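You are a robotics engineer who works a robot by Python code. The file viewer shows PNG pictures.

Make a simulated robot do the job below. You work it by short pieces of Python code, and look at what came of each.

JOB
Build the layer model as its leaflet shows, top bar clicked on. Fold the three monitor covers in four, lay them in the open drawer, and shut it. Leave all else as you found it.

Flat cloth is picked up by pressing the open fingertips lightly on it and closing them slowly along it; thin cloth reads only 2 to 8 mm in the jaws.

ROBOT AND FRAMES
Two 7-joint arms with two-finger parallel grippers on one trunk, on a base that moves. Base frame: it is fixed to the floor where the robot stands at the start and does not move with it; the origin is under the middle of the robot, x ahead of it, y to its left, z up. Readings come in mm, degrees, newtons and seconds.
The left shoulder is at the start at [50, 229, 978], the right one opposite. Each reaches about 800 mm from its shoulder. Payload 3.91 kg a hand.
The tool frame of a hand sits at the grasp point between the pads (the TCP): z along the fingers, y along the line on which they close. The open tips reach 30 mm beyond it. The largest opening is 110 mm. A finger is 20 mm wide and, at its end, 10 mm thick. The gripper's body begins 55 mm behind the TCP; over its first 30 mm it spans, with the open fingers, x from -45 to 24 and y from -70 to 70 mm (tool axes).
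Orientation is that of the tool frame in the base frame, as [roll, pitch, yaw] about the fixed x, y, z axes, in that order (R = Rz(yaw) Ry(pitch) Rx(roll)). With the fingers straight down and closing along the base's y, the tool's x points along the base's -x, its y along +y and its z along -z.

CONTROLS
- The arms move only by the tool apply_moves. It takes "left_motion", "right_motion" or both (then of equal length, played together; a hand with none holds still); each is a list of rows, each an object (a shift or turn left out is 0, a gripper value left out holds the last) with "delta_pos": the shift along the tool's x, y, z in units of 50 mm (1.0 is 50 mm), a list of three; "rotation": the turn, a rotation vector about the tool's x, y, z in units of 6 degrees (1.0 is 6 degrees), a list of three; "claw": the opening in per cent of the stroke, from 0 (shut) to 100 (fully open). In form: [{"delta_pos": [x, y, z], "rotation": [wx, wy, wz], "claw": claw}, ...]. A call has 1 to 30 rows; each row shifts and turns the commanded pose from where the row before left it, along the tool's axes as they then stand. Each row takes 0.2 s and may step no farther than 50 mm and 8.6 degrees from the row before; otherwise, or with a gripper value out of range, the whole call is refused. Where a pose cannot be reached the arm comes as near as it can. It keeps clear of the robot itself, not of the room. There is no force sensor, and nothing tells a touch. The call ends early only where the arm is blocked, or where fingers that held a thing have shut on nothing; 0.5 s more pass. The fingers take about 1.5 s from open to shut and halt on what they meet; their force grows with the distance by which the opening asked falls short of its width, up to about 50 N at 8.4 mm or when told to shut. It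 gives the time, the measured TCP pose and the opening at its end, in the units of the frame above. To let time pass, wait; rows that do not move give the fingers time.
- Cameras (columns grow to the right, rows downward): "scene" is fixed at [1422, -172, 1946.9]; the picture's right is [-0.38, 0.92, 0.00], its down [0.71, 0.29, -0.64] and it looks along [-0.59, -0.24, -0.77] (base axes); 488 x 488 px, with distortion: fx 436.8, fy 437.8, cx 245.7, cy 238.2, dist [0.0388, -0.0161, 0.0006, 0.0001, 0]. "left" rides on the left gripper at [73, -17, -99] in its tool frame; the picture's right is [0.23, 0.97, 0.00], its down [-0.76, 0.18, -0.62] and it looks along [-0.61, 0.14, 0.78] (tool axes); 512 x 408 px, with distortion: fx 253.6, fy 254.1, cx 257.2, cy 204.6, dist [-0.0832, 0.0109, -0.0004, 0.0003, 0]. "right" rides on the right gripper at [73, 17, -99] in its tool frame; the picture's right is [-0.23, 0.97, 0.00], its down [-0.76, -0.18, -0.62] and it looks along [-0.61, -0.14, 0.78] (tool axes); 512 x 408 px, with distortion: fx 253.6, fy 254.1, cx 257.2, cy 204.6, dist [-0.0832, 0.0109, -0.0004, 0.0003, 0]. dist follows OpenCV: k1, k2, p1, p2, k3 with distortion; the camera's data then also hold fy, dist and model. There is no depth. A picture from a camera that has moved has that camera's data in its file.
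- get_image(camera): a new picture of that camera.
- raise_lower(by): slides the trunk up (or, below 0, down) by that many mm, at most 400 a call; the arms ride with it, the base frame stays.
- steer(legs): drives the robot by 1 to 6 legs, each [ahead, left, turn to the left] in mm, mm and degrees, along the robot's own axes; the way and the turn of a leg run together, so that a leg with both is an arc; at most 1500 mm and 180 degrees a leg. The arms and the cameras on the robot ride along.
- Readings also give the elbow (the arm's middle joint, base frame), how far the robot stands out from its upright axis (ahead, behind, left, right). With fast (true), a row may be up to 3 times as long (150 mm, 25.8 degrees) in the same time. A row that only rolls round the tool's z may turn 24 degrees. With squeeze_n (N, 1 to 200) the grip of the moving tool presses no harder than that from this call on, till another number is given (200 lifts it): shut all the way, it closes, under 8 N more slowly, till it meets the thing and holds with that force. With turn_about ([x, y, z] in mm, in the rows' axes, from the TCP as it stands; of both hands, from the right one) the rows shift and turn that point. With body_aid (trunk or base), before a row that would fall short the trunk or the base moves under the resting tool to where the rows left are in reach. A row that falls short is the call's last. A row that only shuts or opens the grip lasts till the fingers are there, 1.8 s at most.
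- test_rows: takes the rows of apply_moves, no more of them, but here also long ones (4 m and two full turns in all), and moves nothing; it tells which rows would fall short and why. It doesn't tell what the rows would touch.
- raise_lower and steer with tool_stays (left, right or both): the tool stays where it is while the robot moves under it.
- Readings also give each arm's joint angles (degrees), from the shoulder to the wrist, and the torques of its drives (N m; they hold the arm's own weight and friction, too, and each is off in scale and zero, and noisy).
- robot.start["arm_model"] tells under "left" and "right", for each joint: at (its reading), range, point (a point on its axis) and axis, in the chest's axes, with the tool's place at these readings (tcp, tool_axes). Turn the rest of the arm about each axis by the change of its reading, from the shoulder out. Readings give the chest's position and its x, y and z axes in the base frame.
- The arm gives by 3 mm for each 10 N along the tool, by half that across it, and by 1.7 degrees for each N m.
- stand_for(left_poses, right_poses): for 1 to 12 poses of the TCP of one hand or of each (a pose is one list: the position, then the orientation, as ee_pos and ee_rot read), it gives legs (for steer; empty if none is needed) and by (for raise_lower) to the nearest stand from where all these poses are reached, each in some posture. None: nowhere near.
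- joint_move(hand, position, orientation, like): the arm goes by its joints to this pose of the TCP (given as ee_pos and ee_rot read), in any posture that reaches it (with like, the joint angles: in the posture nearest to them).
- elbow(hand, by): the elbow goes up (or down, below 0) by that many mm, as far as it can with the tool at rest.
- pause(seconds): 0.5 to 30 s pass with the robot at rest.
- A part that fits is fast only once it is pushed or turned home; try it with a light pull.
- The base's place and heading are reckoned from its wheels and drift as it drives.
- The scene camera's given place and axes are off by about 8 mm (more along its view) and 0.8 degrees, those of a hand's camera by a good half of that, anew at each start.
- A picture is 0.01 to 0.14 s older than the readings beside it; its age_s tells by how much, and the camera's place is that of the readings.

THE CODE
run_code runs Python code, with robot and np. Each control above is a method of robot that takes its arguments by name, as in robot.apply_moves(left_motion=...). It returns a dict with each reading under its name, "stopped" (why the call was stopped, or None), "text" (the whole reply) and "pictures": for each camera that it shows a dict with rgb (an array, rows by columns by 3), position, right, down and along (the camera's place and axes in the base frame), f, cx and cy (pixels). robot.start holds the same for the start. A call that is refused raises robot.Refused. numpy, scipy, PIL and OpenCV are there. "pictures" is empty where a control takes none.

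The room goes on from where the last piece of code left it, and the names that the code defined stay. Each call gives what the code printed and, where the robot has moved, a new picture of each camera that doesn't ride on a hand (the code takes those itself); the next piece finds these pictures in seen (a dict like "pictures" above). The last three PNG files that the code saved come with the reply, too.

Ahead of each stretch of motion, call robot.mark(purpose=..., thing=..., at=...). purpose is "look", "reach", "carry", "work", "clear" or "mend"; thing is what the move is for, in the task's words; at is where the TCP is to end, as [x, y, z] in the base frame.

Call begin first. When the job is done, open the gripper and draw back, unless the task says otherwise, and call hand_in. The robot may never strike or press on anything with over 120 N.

Request:
begin()

```text
The code runs in /workdir/runs/start0.
time: 0.0
left_ee_pos: [411.6, 71.8, 825.2]
left_ee_rot: [179.8, -0.1, 180.0]
left_grip_width: 109.9
left_joint angles: [88.4, 28.2, -81.2, 106.6, 91.0, -98.3, 78.4]
left_joint torques: [17.99, 0.77, 7.93, 0.98, -0.04, -0.16, -0.11]
left_elbow: [332.9, 358.1, 972.9]
right_ee_pos: [306.3, -284.4, 763.4]
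right_ee_rot: [-179.6, -0.1, 179.8]
right_grip_width: 109.9
right_joint angles: [33.4, 69.9, -33.5, 136.5, 79.2, -103.5, 56.6]
right_joint torques: [6.75, 5.95, 4.62, 1.22, 0.01, -0.04, -0.03]
right_elbow: [128.1, -516.0, 889.0]
trunk travel left (down, up): [-198.0, 305.0]
robot x, y, heading: [-3.7, 1.0, 0.3]
stands out: [460.0, 300.0, 420.0, 590.0]
chest position: [0.0, 0.1, 977.6]
chest axes: [[1.0, 0.0, 0.0], [0.0, 1.0, 0.0], [0.0, 0.0, 1.0]]
at 0 s; pictures: scene
```

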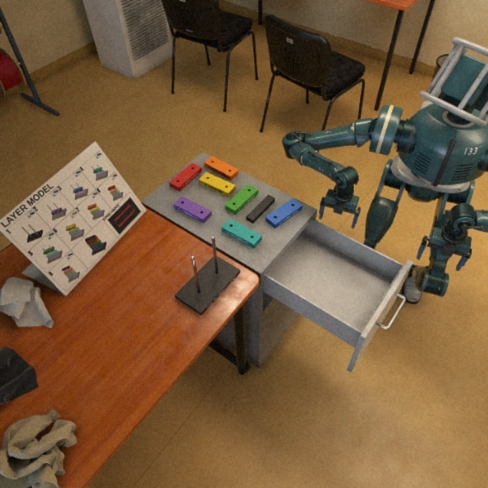

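```python
import numpy as np, cv2
from PIL import Image
print(robot.start.keys())
for k,v in robot.start.items():
    if k not in ('pictures',): print(k, v)
def save(p,name,scale=2,crop=None):
    a=p['rgb']
    if crop: a=a[crop[1]:crop[3],crop[0]:crop[2]]
    Image.fromarray(a).resize((int(a.shape[1]*scale),int(a.shape[0]*scale)),Image.BICUBIC).save(name)
for c in ['scene','left','right']:
    r=robot.get_image(camera=c)
    p=r['pictures'][c]
    print({k:v for k,v in p.items() if k!='rgb'})
    save(p,c+'.png',2.5 if c=='scene' else 2)
```

```text
dict_keys(['stopped', 'text', 'time', 'left_ee_pos', 'left_ee_rot', 'left_grip_width', 'left_joint angles', 'left_joint torques', 'left_elbow', 'right_ee_pos', 'right_ee_rot', 'right_grip_width', 'right_joint angles', 'right_joint torques', 'right_elbow', 'trunk travel left (down, up)', 'robot x, y, heading', 'stands out', 'chest position', 'chest axes', 'pictures', 'arm_model'])
stopped None
text time: 0.0
left_ee_pos: [411.6, 71.8, 825.2]
left_ee_rot: [179.8, -0.1, 180.0]
left_grip_width: 109.9
left_joint angles: [88.4, 28.2, -81.2, 106.6, 91.0, -98.3, 78.4]
left_joint torques: [17.99, 0.77, 7.93, 0.98, -0.04, -0.16, -0.11]
left_elbow: [332.9, 358.1, 972.9]
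right_ee_pos: [306.3, -284.4, 763.4]
right_ee_rot: [-179.6, -0.1, 179.8]
right_grip_width: 109.9
right_joint angles: [33.4, 69.9, -33.5, 136.5, 79.2, -103.5, 56.6]
right_joint torques: [6.75, 5.95, 4.62, 1.22, 0.01, -0.04, -0.03]
right_elbow: [128.1, -516.0, 889.0]
trunk travel left (down, up): [-198.0, 305.0]
robot x, y, heading: [-3.7, 1.0, 0.3]
stands out: [460.0, 300.0, 420.0, 590.0]
chest position: [0.0, 0.1, 977.6]
chest axes: [[1.0, 0.0, 0.0], [0.0, 1.0, 0.0], [0.0, 0.0, 1.0]]
time 0.0
left_ee_pos [411.6, 71.8, 825.2]
left_ee_rot [179.8, -0.1, 180.0]
left_grip_width 109.9
left_joint angles [88.4, 28.2, -81.2, 106.6, 91.0, -98.3, 78.4]
left_joint torques [17.99, 0.77, 7.93, 0.98, -0.04, -0.16, -0.11]
left_elbow [332.9, 358.1, 972.9]
right_ee_pos [306.3, -284.4, 763.4]
right_ee_rot [-179.6, -0.1, 179.8]
right_grip_width 109.9
right_joint angles [33.4, 69.9, -33.5, 136.5, 79.2, -103.5, 56.6]
right_joint torques [6.75, 5.95, 4.62, 1.22, 0.01, -0.04, -0.03]
right_elbow [128.1, -516.0, 889.0]
trunk travel left (down, up) [-198.0, 305.0]
robot x, y, heading [-3.7, 1.0, 0.3]
stands out [460.0, 300.0, 420.0, 590.0]
chest position [0.0, 0.1, 977.6]
chest axes [[1.0, 0.0, 0.0], [0.0, 1.0, 0.0], [0.0, 0.0, 1.0]]
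arm_model {'left': {'at': [88.4, 28.19, -81.24, 106.61, 91.02, -98.28, 78.42], 'range': [[-66.0, 170.0], [-23.0, 147.0], [-147.0, 147.0], [2.0, 144.0], [-164.0, 164.0], [-115.0, 115.0], [-172.0, 172.0]], 'point': [[50.0, 164.6, 0.0], [50.0, 229.0, 0.0], [131.9, 272.9, -2.3], [332.5, 358.0, -4.9], [371.3, 269.0, 8.9], [412.0, 71.2, 37.6], [411.9, 71.3, -17.4]], 'axis': [[0.0, -1.0, 0.0], [0.028, 0.0, 0.9996], [-0.881, -0.4724, 0.0247], [0.0443, -0.1343, -0.99], [-0.1995, 0.9698, -0.1405], [-0.9795, -0.2013, 0.0015], [0.0022, -0.0032, 1.0]], 'slides': [False, False, False, False, False, False, False], 'tcp': [411.6, 71.8, -152.4], 'tool_axes': [[-1.0, -0.0005, 0.0022], [-0.0005, 1.0, 0.0032], [-0.0022, 0.0032, -1.0]]}, 'right': {'at': [33.36, 69.92, -33.47, 136.51, 79.24, -103.46, 56.6], 'range': [[-66.0, 170.0], [-23.0, 147.0], [-147.0, 147.0], [2.0, 144.0], [-164.0, 164.0], [-115.0, 115.0], [-172.0, 172.0]], 'point': [[50.0, -164.6, 0.0], [50.0, -229.0, 0.0], [67.6, -316.3, -26.7], [128.2, -516.4, -88.4], [196.7, -448.6, -70.3], [306.6, -283.0, -24.2], [306.5, -283.5, -79.2]], 'axis': [[0.0, -1.0, 0.0], [-0.8353, 0.0, -0.5499], [0.1888, -0.9392, -0.2868], [0.0298, -0.2865, 0.9576], [0.5386, 0.8117, 0.226], [0.8328, -0.5535, 0.0035], [-0.0009, -0.0077, -1.0]], 'slides': [False, False, False, False, False, False, False], 'tcp': [306.4, -284.5, -214.2], 'tool_axes': [[-1.0, 0.0037, 0.0009], [0.0037, 1.0, -0.0077], [-0.0009, -0.0077, -1.0]]}}
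{'position': array([1422. , -172. , 1946.9]), 'right': array([-0.3823,  0.9241,  0.    ]), 'down': array([ 0.7105,  0.2939, -0.6394]), 'along': array([-0.5908, -0.2444, -0.7689]), 'f': 436.8, 'cx': 245.7, 'cy': 238.2, 'fy': 437.8, 'dist': array([ 0.0388, -0.0161,  0.0006,  0.0001,  0.    ]), 'model': 'radial', 'age_s': 0.122}
{'position': array([337.9,  54.2, 924.7]), 'right': array([-0.2275,  0.9738,  0.0052]), 'down': array([0.7625, 0.1748, 0.6229]), 'along': array([ 0.6056,  0.1456, -0.7823]), 'f': 253.6, 'cx': 257.2, 'cy': 204.6, 'fy': 254.1, 'dist': array([-0.0832,  0.0109, -0.0004,  0.0003,  0.    ]), 'model': 'radial', 'age_s': 0.113}
{'position': array([ 233.5, -265.9,  862.6]), 'right': array([ 0.2311,  0.973 , -0.006 ]), 'down': array([ 0.761 , -0.1769,  0.6242]), 'along': array([ 0.6062, -0.1488, -0.7813]), 'f': 253.6, 'cx': 257.2, 'cy': 204.6, 'fy': 254.1, 'dist': array([-0.0832,  0.0109, -0.0004,  0.0003,  0.    ]), 'model': 'radial', 'age_s': 0.116}
at 0 s; pictures: scene.png, left.png, right.png
```

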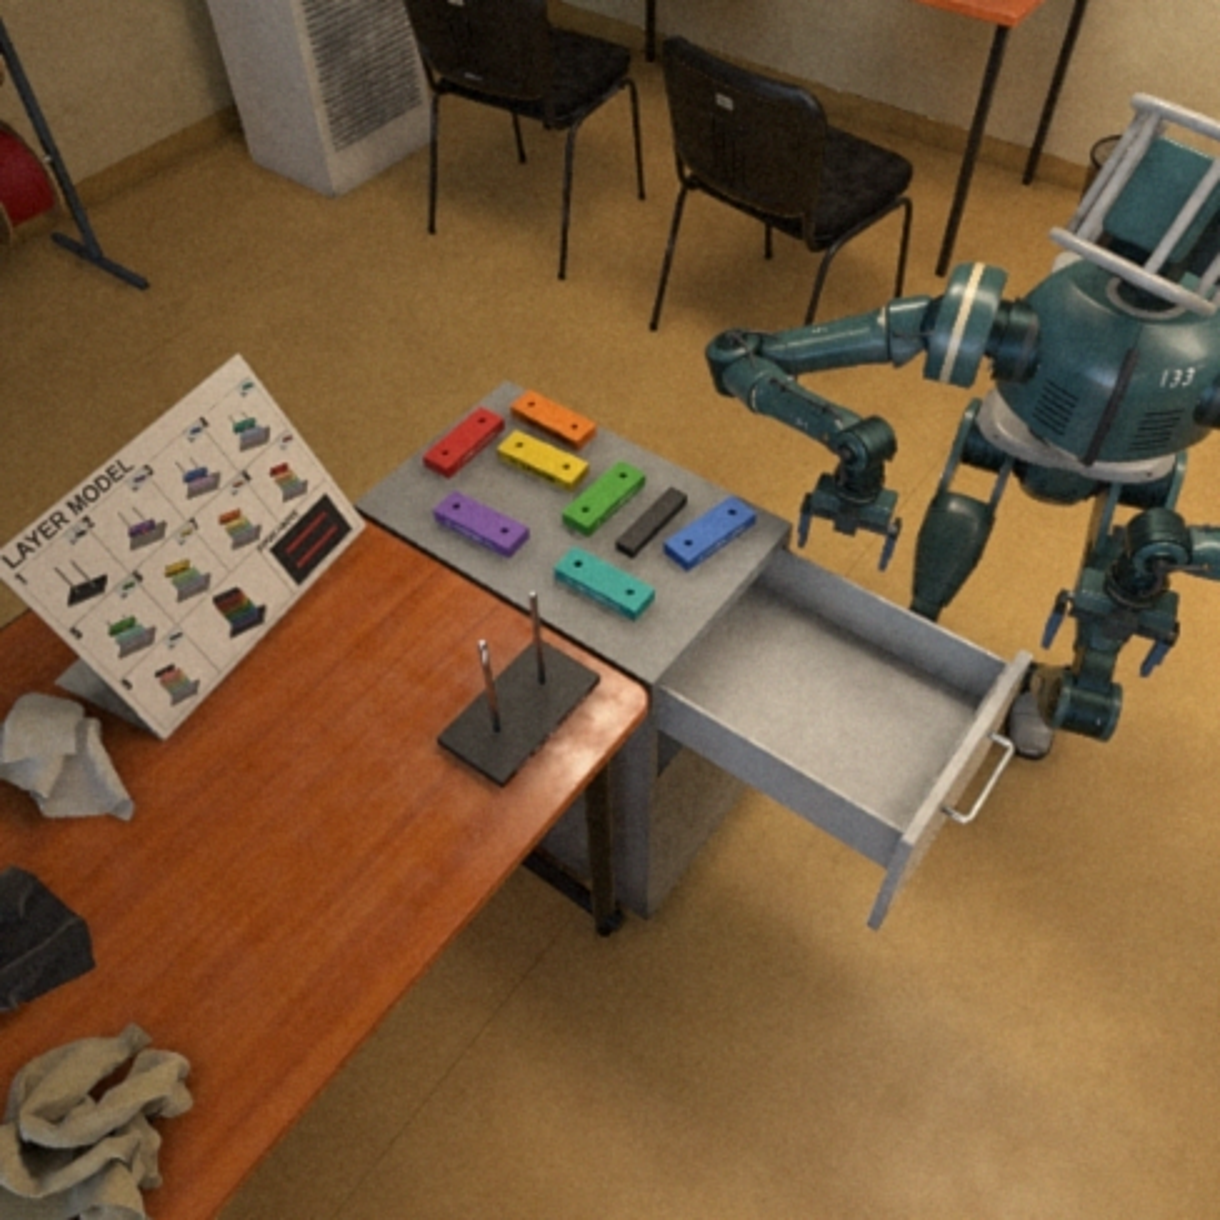

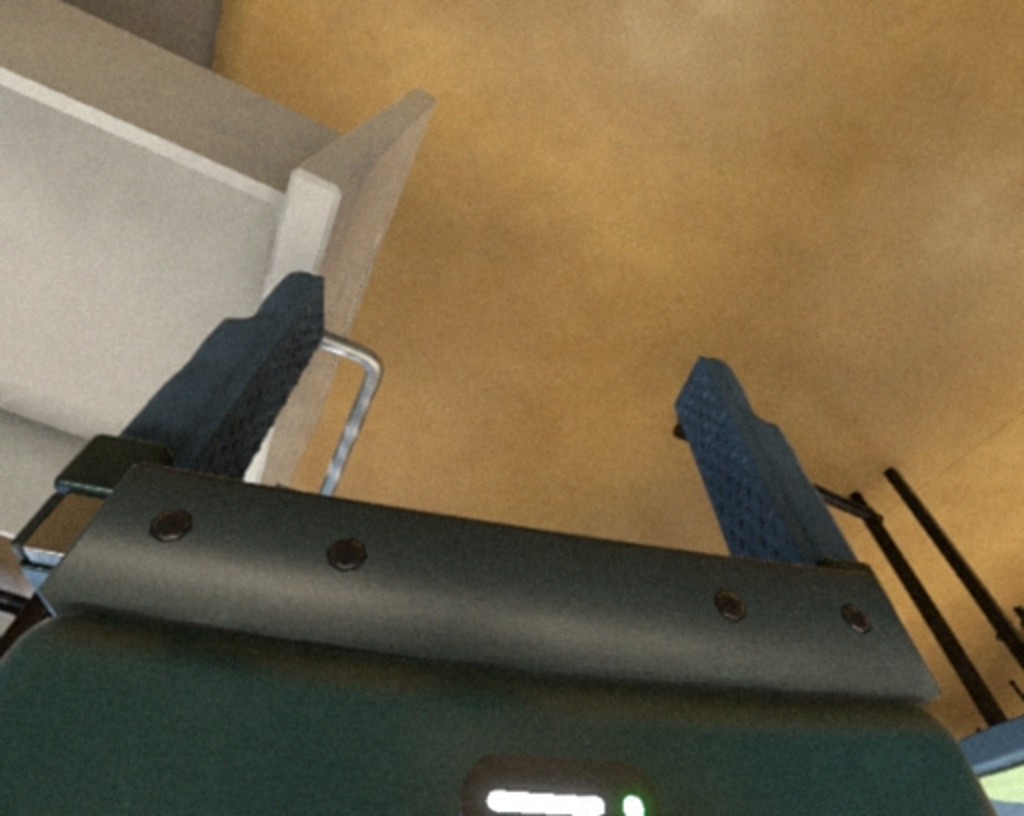

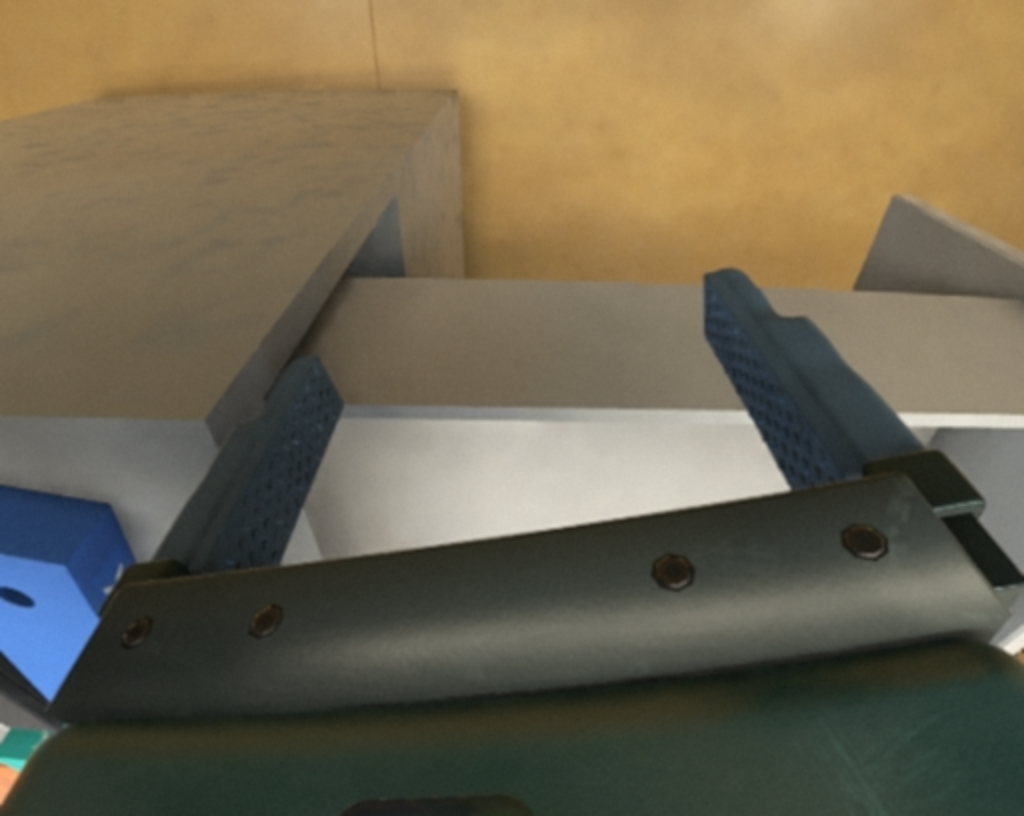

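```python
def avg(c,n=8):
    acc=None
    for i in range(n):
        p=robot.get_image(camera=c)['pictures'][c]
        acc=p['rgb'].astype(float) if acc is None else acc+p['rgb']
    p=dict(p); p['rgb']=np.clip(acc/n+0.5,0,255).astype(np.uint8)
    return p
S0=avg('scene',16)
def save(p,name,scale=2,crop=None,gamma=1.0):
    a=p['rgb']
    if crop: a=a[crop[1]:crop[3],crop[0]:crop[2]]
    if gamma!=1: a=(255*(a/255.)**gamma).astype(np.uint8)
    Image.fromarray(a).resize((int(a.shape[1]*scale),int(a.shape[0]*scale)),Image.LANCZOS).save(name)
save(S0,'a.png',7,(0,135,160,305))
save(S0,'b.png',6,(135,140,325,325))
save(S0,'c.png',5,(0,260,200,488))
```

```text
at 0 s; pictures: a.png, b.png, c.png
```

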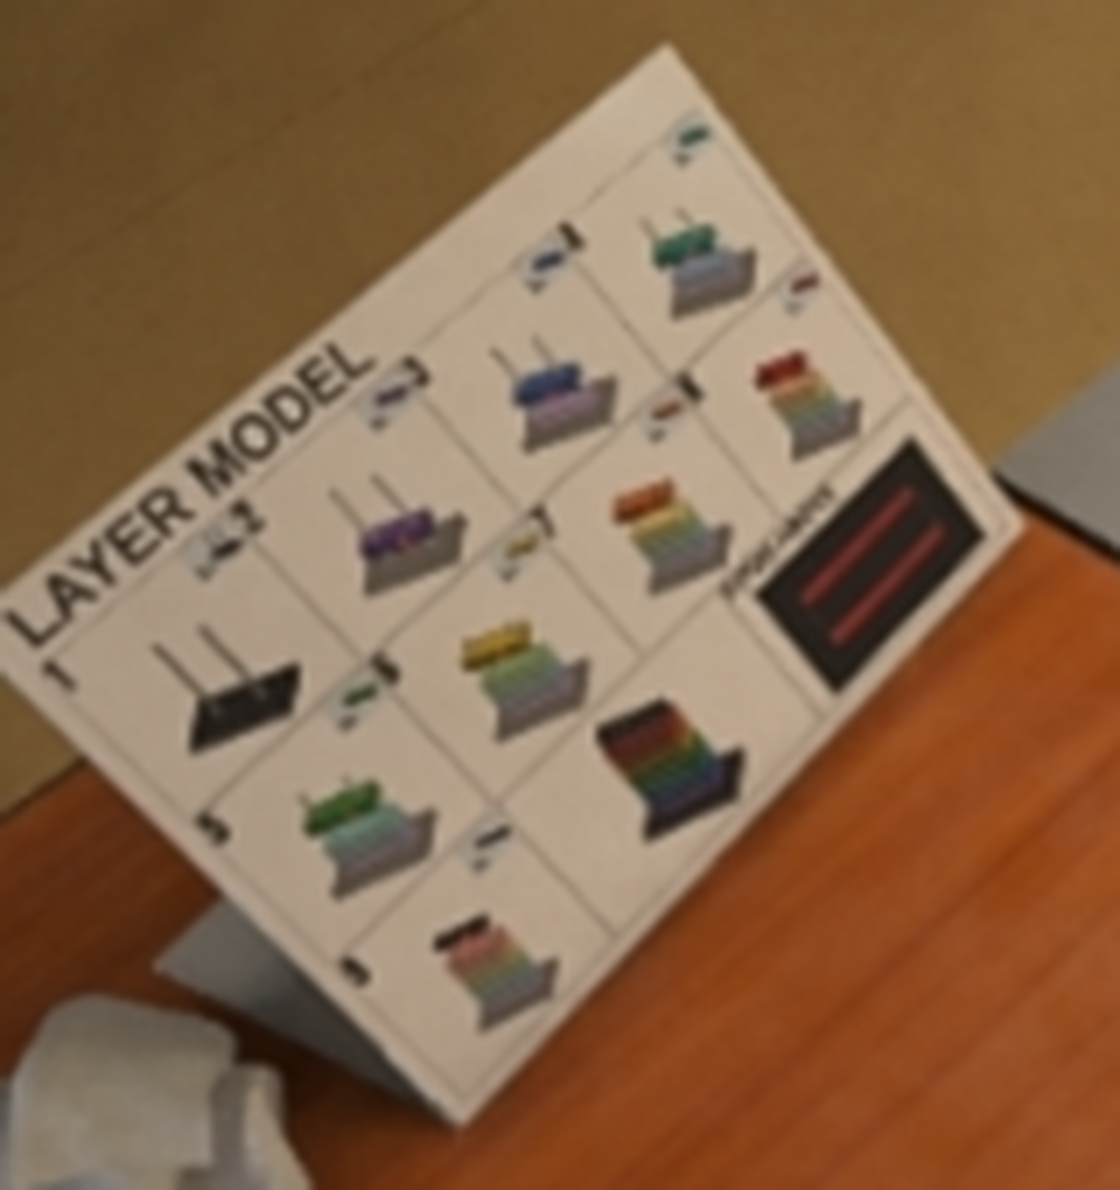

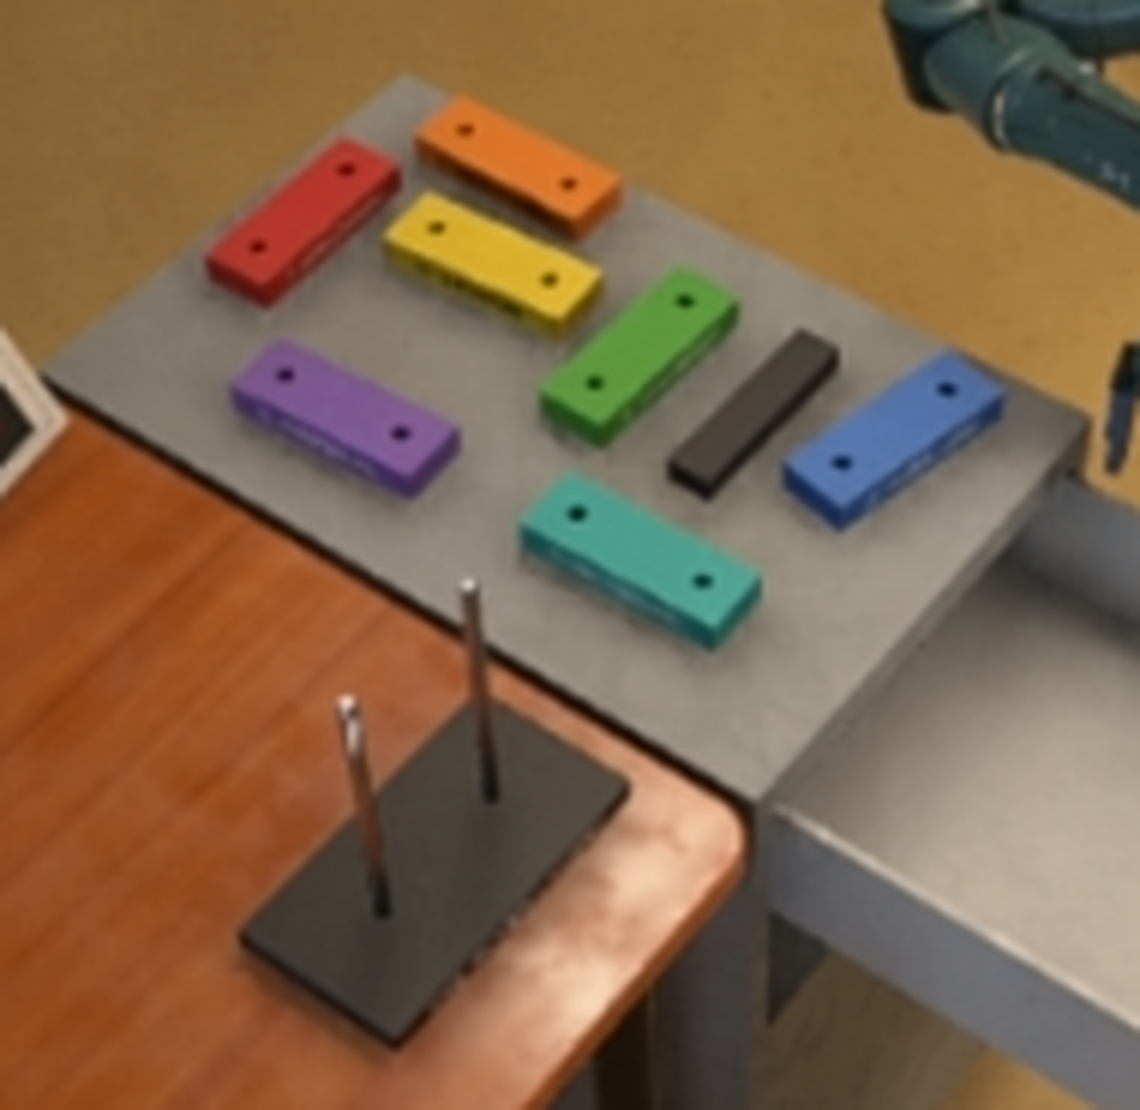

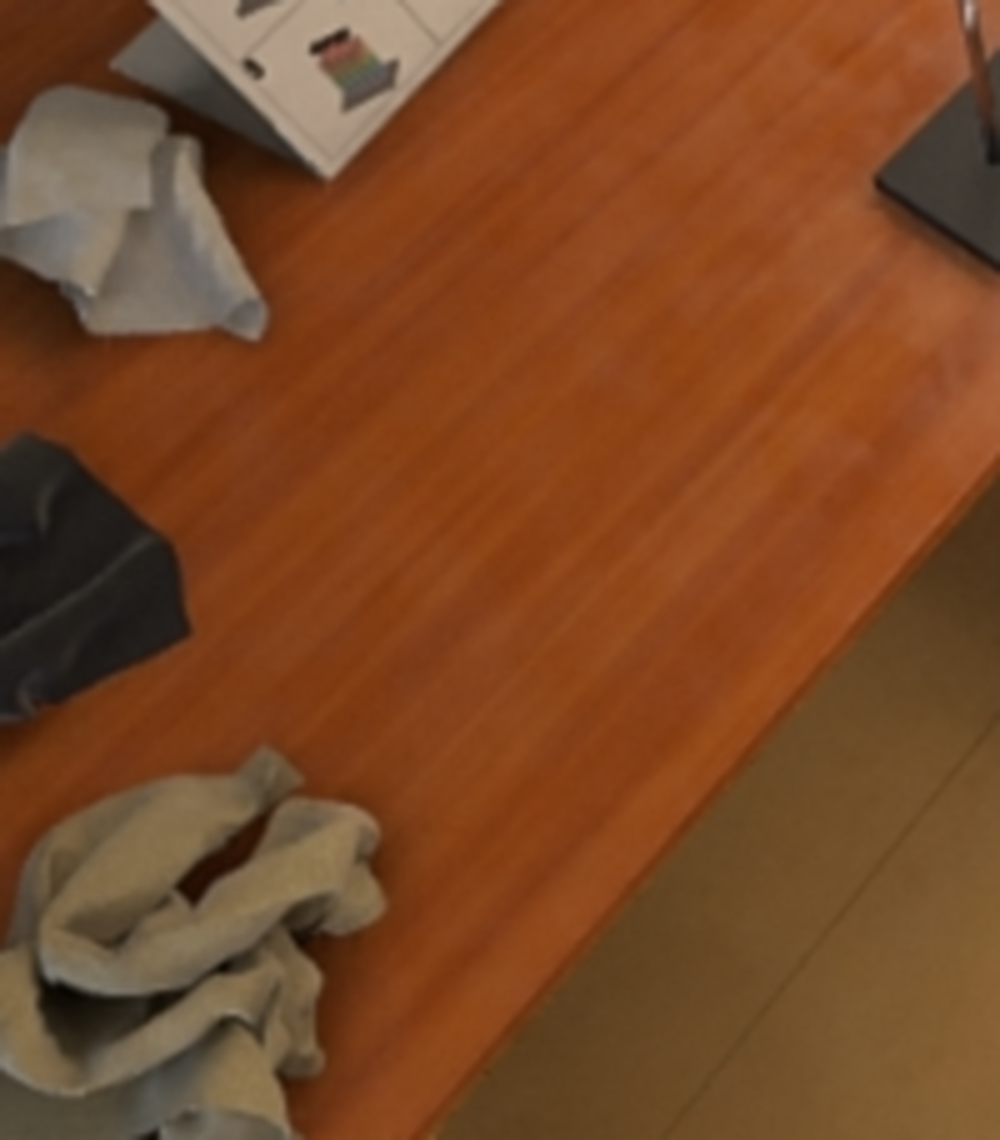

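```python
from scipy.spatial.transform import Rotation as Rot
from scipy.optimize import least_squares
np.set_printoptions(precision=1,suppress=True,linewidth=160)
def K(p): return np.array([[p['f'],0,p['cx']],[0,p['fy'],p['cy']],[0,0,1.]])
def Rc(p):
    M=np.array([p['right'],p['down'],p['along']],float).T
    u,s,vt=np.linalg.svd(M); return u@vt
def ray(p,uv):
    x=cv2.undistortPointsIter(np.array([[uv]],float),K(p),np.array(p['dist']),None,None,(3,50,1e-9))[0,0]
    d=Rc(p)@np.array([x[0],x[1],1]); return d/np.linalg.norm(d)
def onz(p,uv,z):
    d=ray(p,uv); o=np.array(p['position']); return o+d*(z-o[2])/d[2]
def proj(p,X):
    X=np.atleast_2d(np.array(X,float)); Xc=(X-p['position'])@Rc(p)
    uv,_=cv2.projectPoints(Xc,np.zeros(3),np.zeros(3),K(p),np.array(p['dist'])); return uv[:,0]
def tri(obs):
    A=np.zeros((3,3)); b=np.zeros(3)
    for p,uv in obs:
        d=ray(p,uv); M=np.eye(3)-np.outer(d,d); A+=M; b+=M@p['position']
    X=np.linalg.solve(A,b)
    return X,[np.round(proj(p,X)[0]-uv,1) for p,uv in obs]
def cr(u,v,scale,x0=0,y0=0): return ((u+0.5)/scale-0.5+x0,(v+0.5)/scale-0.5+y0)
L0=avg('left',6); R0=avg('right',6)
print('cab corner',tri([(S0,cr(1088,415,6,135,140)),(R0,cr(207,420,2))]))
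print('blue hole',tri([(S0,cr(947,389,6,135,140)),(R0,cr(15,597,2))]))
print('cab foot', onz(R0,cr(457,91,2),0), onz(S0,cr(650,917,2.5),0))
print('front top corner',tri([(S0,cr(1025,651,2.5)),(L0,cr(298,168,2))]))
print('table leg',onz(S0,cr(608,932,2.5),0))
print('tcps',proj(S0,[robot.start['left_ee_pos'],robot.start['right_ee_pos']])*2.5)
save(S0,'a.png',5,(290,150,488,390))
save(R0,'b.png',2,None,0.7)
```

```text
cab corner (array([ 290.1, -358.3,  771.8]), [array([0.2, 0.3]), array([-3.1,  0.4])])
blue hole (array([ 323. , -440.8,  792.9]), [array([0.1, 0.4]), array([-3.6,  0.9])])
cab foot [ 295.5 -374.4    0. ] [ 616. -435.   -0.]
front top corner (array([387.6,  -1.4, 761. ]), [array([-0., -0.]), array([0.3, 0.1])])
table leg [ 672.3 -496.1    0. ]
tcps [[1094.7  651.5]
 [ 835.3  548.1]]
at 0 s; pictures: a.png, b.png
```

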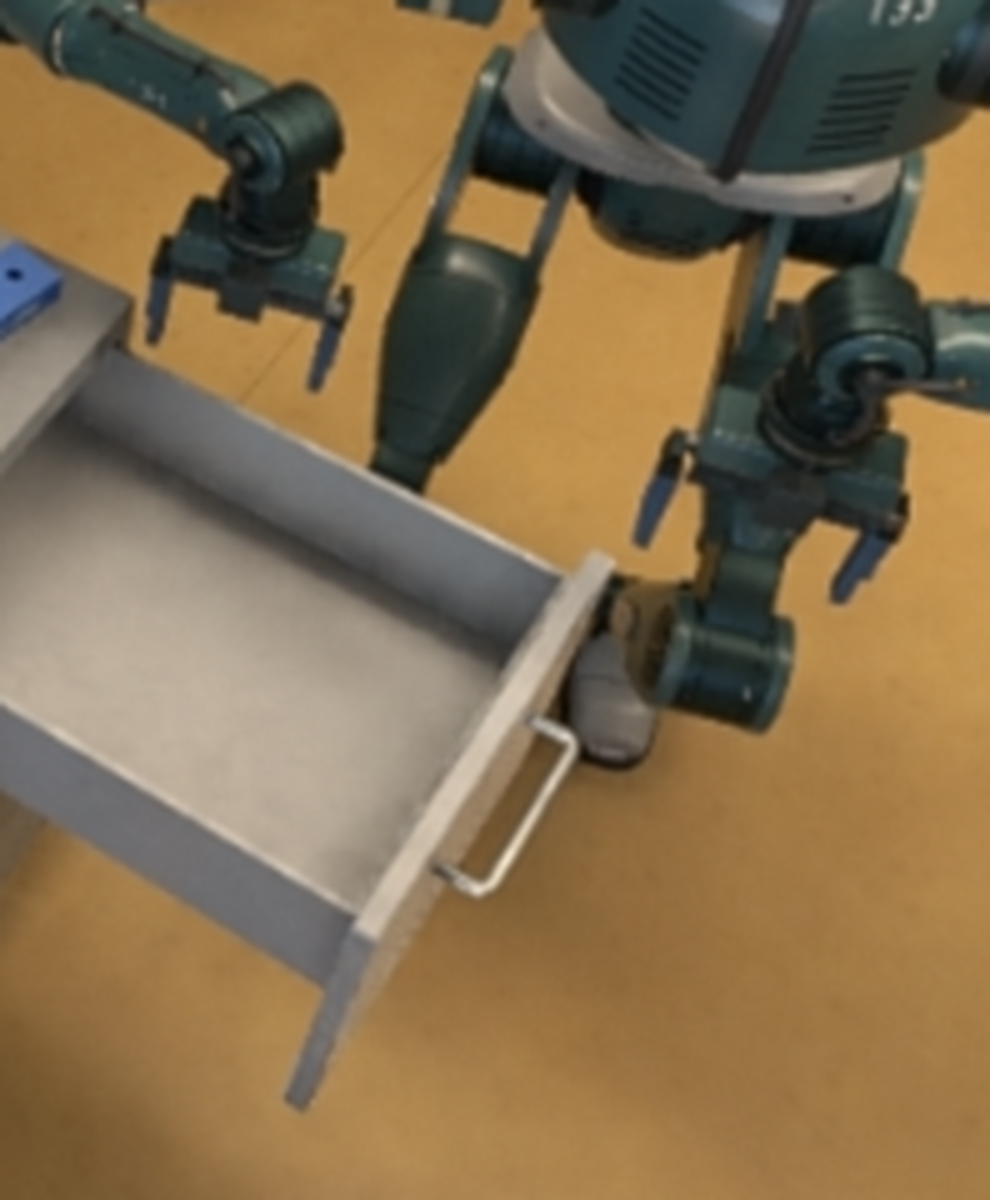

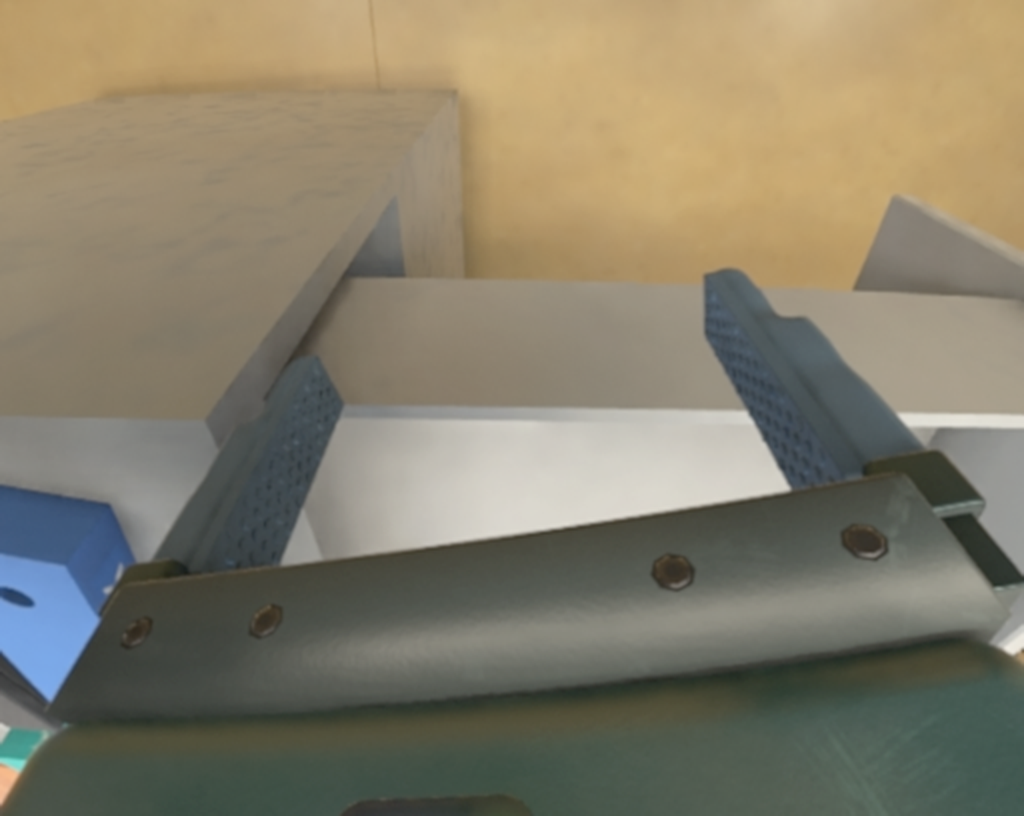

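```python
def Rm(rot): return Rot.from_euler('xyz',rot,degrees=True).as_matrix()
st=robot.start
cal=[]  # (X, uv)
for h,uvs in (('right',[(153,340),(316,386)]),('left',[(643,543),(840,598)])):
    P=np.array(st[h+'_ee_pos']); R=Rm(st[h+'_ee_rot'])
    for s,uv in zip((-1,1),uvs):
        X=P+R@np.array([0,s*59,28]); cal.append((X,np.array(cr(*uv,5,290,150))))
        print(X,proj(S0,X)[0],cal[-1][1])
def adj(p,q):
    p=dict(p); R=Rot.from_rotvec(np.radians(q[:3])).as_matrix()@Rc(p)
    p['right'],p['down'],p['along']=R[:,0],R[:,1],R[:,2]; p['position']=np.array(p['position'])+q[3:6]; return p
def res(q):
    p=adj(S0,q)
    return np.concatenate([(proj(p,X)[0]-uv)/0.8 for X,uv in cal]+[q[:3]/0.5,q[3:]/6])
qS=least_squares(res,np.zeros(6)).x; print(np.round(qS*10)/10,res(qS))
S=adj(S0,qS)
print('cab corner',tri([(S,cr(1088,415,6,135,140)),(R0,cr(207,420,2))]))
print('blue hole',tri([(S,cr(947,389,6,135,140)),(R0,cr(15,597,2))]))
print('cab foot', onz(R0,cr(457,91,2),0), onz(S,cr(650,917,2.5),0))
print('front top corner',tri([(S,cr(1025,651,2.5)),(L0,cr(298,168,2))]))
def top(p,z,xr,yr,res=1.0,name=None,grid=100,gamma=1.0):
    # picture: up = -y?? here: columns = +x, rows = -y  (map view)
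    xs=np.arange(xr[0],xr[1],res); ys=np.arange(yr[1],yr[0],-res)
    X,Y=np.meshgrid(xs,ys); P=np.stack([X.ravel(),Y.ravel(),np.full(X.size,z)],1)
    Xc=(P-p['position'])@Rc(p); x=Xc[:,0]/Xc[:,2]; y=Xc[:,1]/Xc[:,2]; k=p['dist']; r2=x*x+y*y
    f=1+k[0]*r2+k[1]*r2*r2
    u=p['f']*(x*f+2*k[2]*x*y+k[3]*(r2+2*x*x))+p['cx']; v=p['fy']*(y*f+k[2]*(r2+2*y*y)+2*k[3]*x*y)+p['cy']
    bad=(Xc[:,2]<=1)|(r2>2.5); u[bad]=-10
    im=cv2.remap(p['rgb'],u.reshape(X.shape).astype(np.float32),v.reshape(X.shape).astype(np.float32),cv2.INTER_CUBIC)
    if gamma!=1: im=(255*(im/255.)**gamma).astype(np.uint8)
    if grid:
        ov=im.copy()
        for gx in np.arange(np.ceil(xr[0]/grid)*grid,xr[1],grid):
            c=int(round((gx-xr[0])/res)); cv2.line(ov,(c,0),(c,im.shape[0]),(255,255,255),1)
        for gy in np.arange(np.ceil(yr[0]/grid)*grid,yr[1],grid):
            c=int(round((yr[1]-gy)/res)); cv2.line(ov,(0,c),(im.shape[1],c),(255,255,255),1)
        im=cv2.addWeighted(ov,0.3,im,0.7,0)
        for gx in np.arange(np.ceil(xr[0]/grid)*grid,xr[1],grid):
            cv2.putText(im,str(int(gx)),(int((gx-xr[0])/res)+2,12),0,0.42,(0,255,255),1)
        for gy in np.arange(np.ceil(yr[0]/grid)*grid,yr[1],grid):
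            cv2.putText(im,str(int(gy)),(2,int((yr[1]-gy)/res)-2),0,0.42,(0,255,255),1)
    if name: Image.fromarray(im).save(name)
    return im
top(S,765,(0,1800),(-1400,300),1.5,'a.png');
```

```text
[ 306.  -343.6  735.8] [317.5 219.7] [320.2 217.6]
[ 306.5 -225.6  735. ] [348.6 229.1] [352.8 226.8]
[411.6  12.9 797. ] [416.1 260.2] [418.2 258.2]
[411.6 130.9 797.4] [454.3 271.5] [457.6 269.2]
[-0.1 -0.3  0.2  2.4 -0.3  0.7] [ 0.3 -0.1 -1.6  0.1  1.3 -0.2 -0.2  0.3 -0.2 -0.6  0.5  0.4 -0.1  0.1]
cab corner (array([ 295.8, -366.8,  762.6]), [array([0.1, 0.2]), array([-2. ,  0.3])])
blue hole (array([ 329.6, -449.9,  787.2]), [array([-0. , -0.2]), array([ 1.1, -0.3])])
cab foot [ 295.5 -374.4    0. ] [ 631.8 -442.5    0. ]
front top corner (array([390.9,  -6.6, 748.9]), [array([0.2, 0.2]), array([-1.5, -0.8])])
at 0 s; pictures: a.png
```

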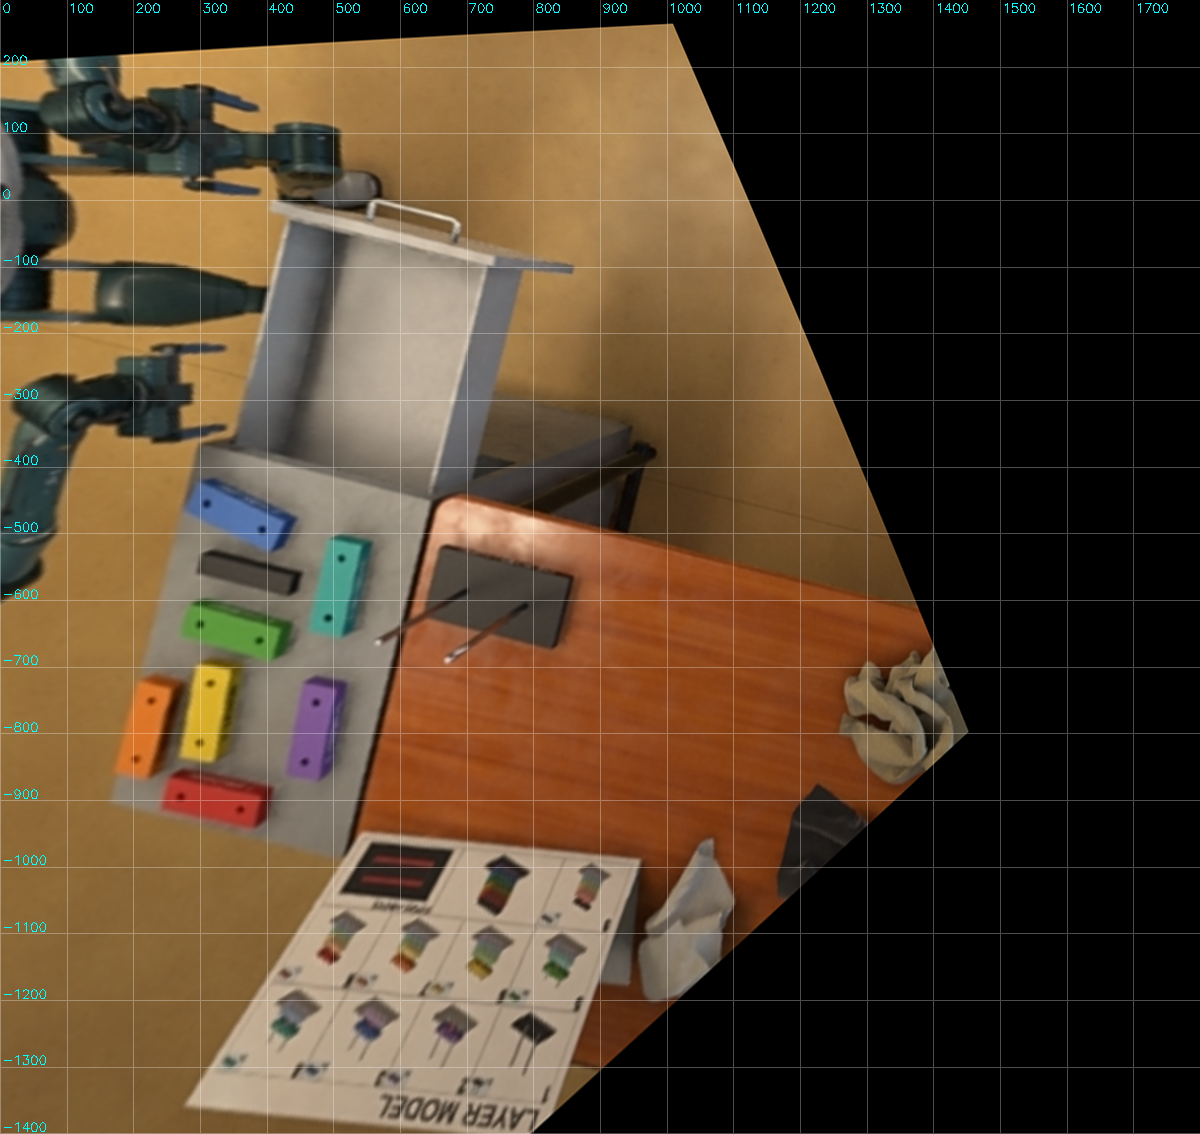

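```python
import time
def ony(p,uv,y):
    d=ray(p,uv); o=np.array(p['position']); return o+d*(y-o[1])/d[1]
for y in (80,100,120): print('knee',ony(S,cr(725,675,5,290,150),y))
print('toe',onz(S,cr(610,765,5,290,150),10))
for n,uv in dict(ch1=(654,328),ch2=(562,277),ch3=(432,232),ch4=(641,197),ch5=(768,256),tl=(941,274),tl2=(1027,182),heater=(335,194),stand=(146,286)).items(): print(n,onz(S,cr(*uv,2.5),0))
b=lambda u,v:cr(u,v,6,135,140)
cab=[onz(S,b(*q),762) for q in [(1088,415),(757,803),(45,375),(408,73)]]
print(np.array(cab))
for i in range(4):
    d=cab[(i+1)%4]-cab[i]; print(np.linalg.norm(d),np.degrees(np.arctan2(d[1],d[0])))
holes=dict(red=[(346,169),(258,247)],orange=[(465,130),(569,184)],yellow=[(436,228),(549,279)],green=[(685,301),(595,383)],blue=[(947,389),(842,462)],purple=[(286,375),(401,433)],teal=[(577,513),(703,581)])
for k,v in holes.items():
    a,c=[onz(S,b(*q),784) for q in v]; d=c-a
    print(k,(a+c)/2,np.linalg.norm(d).round(1),np.degrees(np.arctan2(d[1],d[0])).round(1))
pb=[onz(S,b(*q),772) for q in [(490,797),(382,912)]]; print(pb,np.linalg.norm(pb[0]-pb[1]))
for q,P in zip([(470,586),(347,704)],pb):
    print([ (z,onz(S,b(*q),z)[:2]-P[:2]) for z in (900,910,920,930)])
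print([onz(S,b(*q),772) for q in [(630,788),(395,1040),(240,935),(490,690)]])
top(S,784,(150,900),(-1000,-350),0.65,'a.png',50);
top(S,0,(-1800,1200),(-2600,600),3,'b.png',200);
```

```text
knee [468.9  80.  760.4]
knee [393.2 100.  666.3]
knee [317.4 120.  572.2]
toe [ 21.6 147.2  10. ]
ch1 [-1020.7 -1082.4     0. ]
ch2 [-1146.6 -1431.5     0. ]
ch3 [-1208.3 -1911.8     0. ]
ch4 [-1650.  -1375.5     0. ]
ch5 [-1487.8  -887.9     0. ]
tl [-1592.5  -375.9    -0. ]
tl2 [-2208.9  -225.5    -0. ]
heater [-1280.  -2312.3     0. ]
stand [ -623.6 -2559.6     0. ]
[[ 294.4 -367.8  762. ]
 [ 644.3 -450.4  762. ]
 [ 512.  -983.1  762. ]
 [ 161.4 -902.4  762. ]]
359.5854176717095 -13.279801637795511
548.9145091513952 -103.95098333017408
359.71693962596396 167.04263932392988
550.9402063097893 76.03839825266557
red [ 333.  -892.4  784. ] 90.4 -11.6
orange [ 234.4 -784.1  784. ] 89.3 75.5
yellow [ 324.8 -759.7  784. ] 88.6 80.2
green [ 361.4 -640.1  784. ] 90.7 -15.2
blue [ 367.9 -469.6  784. ] 90.0 -25.4
purple [ 480.3 -787.3  784. ] 88.8 79.3
teal [ 516.3 -575.   784. ] 90.5 77.4
[array([ 703.1, -584.1,  772. ]), array([ 791.7, -605.4,  772. ])] 91.09489777508568
[(900, array([-38. , -21.4])), (910, array([-30.7, -17.3])), (920, array([-23.5, -13.1])), (930, array([-16.2,  -9. ]))]
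[(900, array([-33.8, -24.1])), (910, array([-27.5, -19.7])), (920, array([-21.1, -15.3])), (930, array([-14.8, -11. ]))]
[array([ 668.3, -515.9,  772. ]), array([ 857.6, -564.8,  772. ]), array([ 832.8, -667.8,  772. ]), array([ 636.7, -615.3,  772. ])]
at 0 s; pictures: a.png, b.png
```

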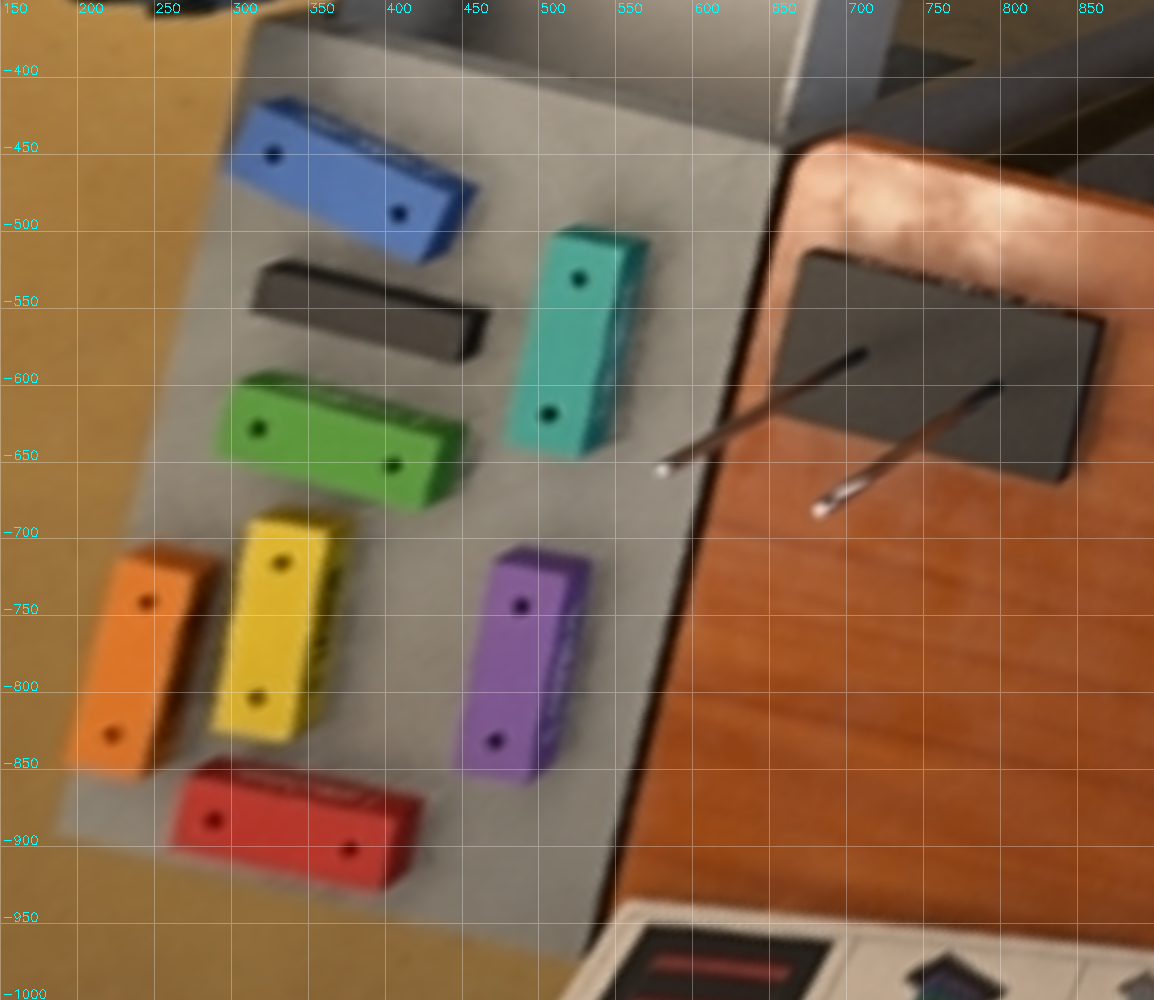

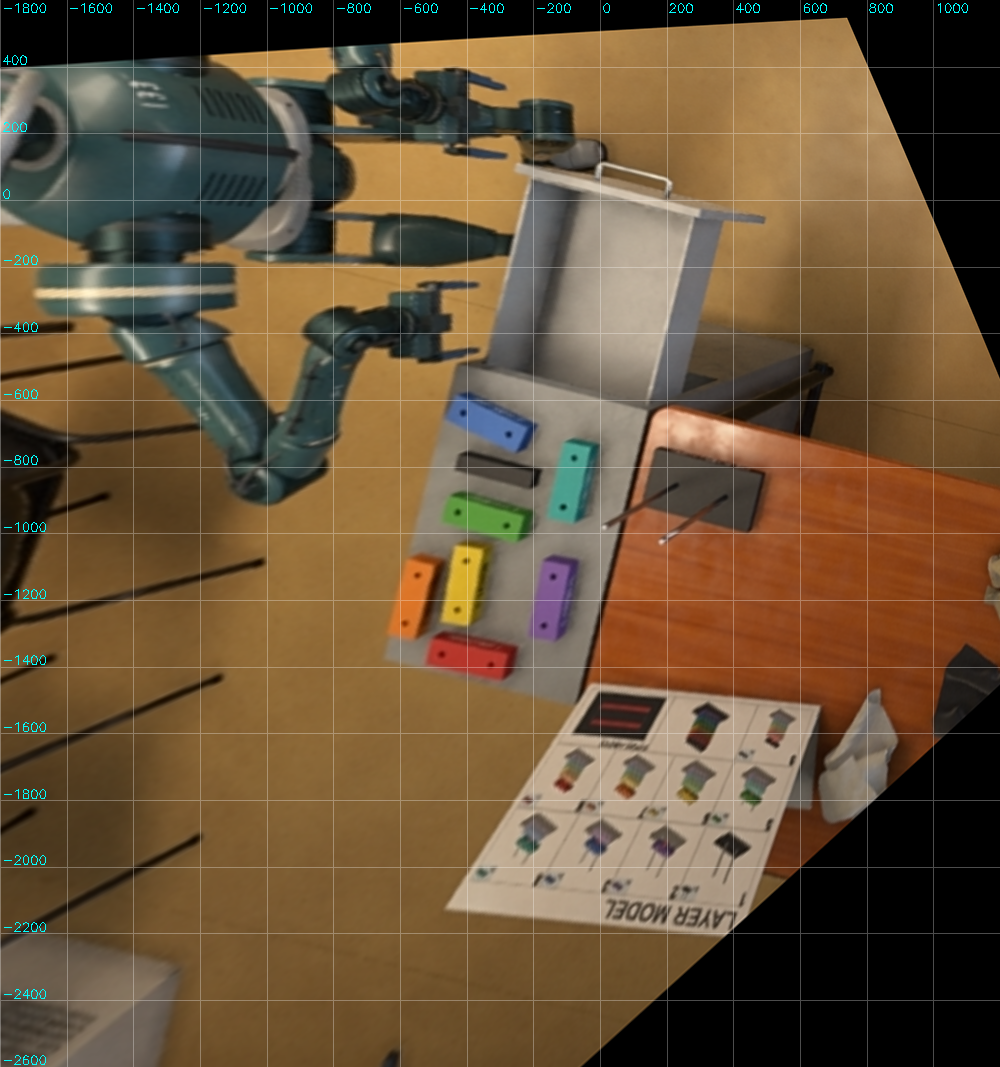

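```python
ANG=-13.6
Fo=np.array([644.,-450.]); Fu=np.array([np.cos(np.radians(ANG)),np.sin(np.radians(ANG))]); Fv=np.array([-Fu[1],Fu[0]])
def toF(P): d=np.array(P)[:2]-Fo; return np.array([d@Fu,d@Fv])
def fromF(u,v,z=None):
    p=Fo+u*Fu+v*Fv
    return p if z is None else np.array([p[0],p[1],z])
def tilt(psi,th):
    ps,t=np.radians([psi,th])
    z=np.array([np.cos(ps)*np.sin(t),np.sin(ps)*np.sin(t),-np.cos(t)]); x=np.array([np.cos(ps)*np.cos(t),np.sin(ps)*np.cos(t),np.sin(t)])
    return np.stack([x,np.cross(z,x),z],1)
def eul(R): return Rot.from_matrix(R).as_euler('xyz',degrees=True)
def pose6(P,R): return [float(x) for x in list(P)+list(eul(R))]
def dirv(psi): return np.array([np.cos(np.radians(psi)),np.sin(np.radians(psi)),0])
bars=dict(purple=((480.3,-787.3),79.3-180),blue=((367.9,-469.6),-25.4),teal=((516.3,-575),77.4-180),green=((361.4,-640.1),-15.2),yellow=((324.8,-759.7),80.2-180),orange=((234.4,-784.1),75.5),red=((333,-892.4),-11.6),black=((383,-556),-13))
TH=48
poses={}
for k,(c,psi) in bars.items():
    P=np.array([c[0],c[1],792])-62*dirv(psi); poses[k]=(P,tilt(psi,TH)); print(k,toF(c),P)
pc=np.array([747.4,-594.7,0])
poses['low']=(pc+[0,0,805]-62*dirv(ANG),tilt(ANG,TH)); poses['high']=(pc+[0,0,1000]-62*dirv(ANG),tilt(ANG,TH))
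pl=[pose6(*v) for v in poses.values()]
print(robot.stand_for(right_poses=pl)['text'])
print(robot.stand_for(left_poses=pl)['text'])
for k in poses:
    print(k,robot.stand_for(right_poses=[pose6(*poses[k])])['text'])
```

```text
purple [ -79.8 -366.3] [ 491.8 -726.4  792. ]
blue [-263.7  -84. ] [ 311.9 -443.   792. ]
teal [ -94.7 -151.5] [ 529.8 -514.5  792. ]
green [-230.  -251.2] [ 301.6 -623.8  792. ]
yellow [-237.4 -376.1] [ 335.4 -698.6  792. ]
orange [-319.6 -421. ] [ 218.9 -844.1  792. ]
red [-198.3 -503.1] [ 272.3 -879.9  792. ]
black [-228.8 -164.4] [ 322.6 -542.1  792. ]
legs: [[-75.0, -450.0, 0.0], [0.0, 0.0, 60.0]]
by: 200.0
legs: [[-75.0, -525.0, 0.0], [0.0, 0.0, -90.0]]
by: 200.0
purple legs: [[75.0, -75.0, 0.0]]
by: 0.0
blue legs: []
by: 100.0
teal legs: [[75.0, 0.0, 0.0]]
by: 0.0
green legs: []
by: 0.0
yellow legs: []
by: 0.0
orange legs: [[-75.0, -375.0, 0.0]]
by: 0.0
red legs: [[0.0, -150.0, 0.0]]
by: 0.0
black legs: []
by: 0.0
low legs: [[75.0, -75.0, 0.0]]
by: 0.0
high legs: [[150.0, -75.0, 0.0]]
by: 0.0
at 0 s; pictures: scene
```

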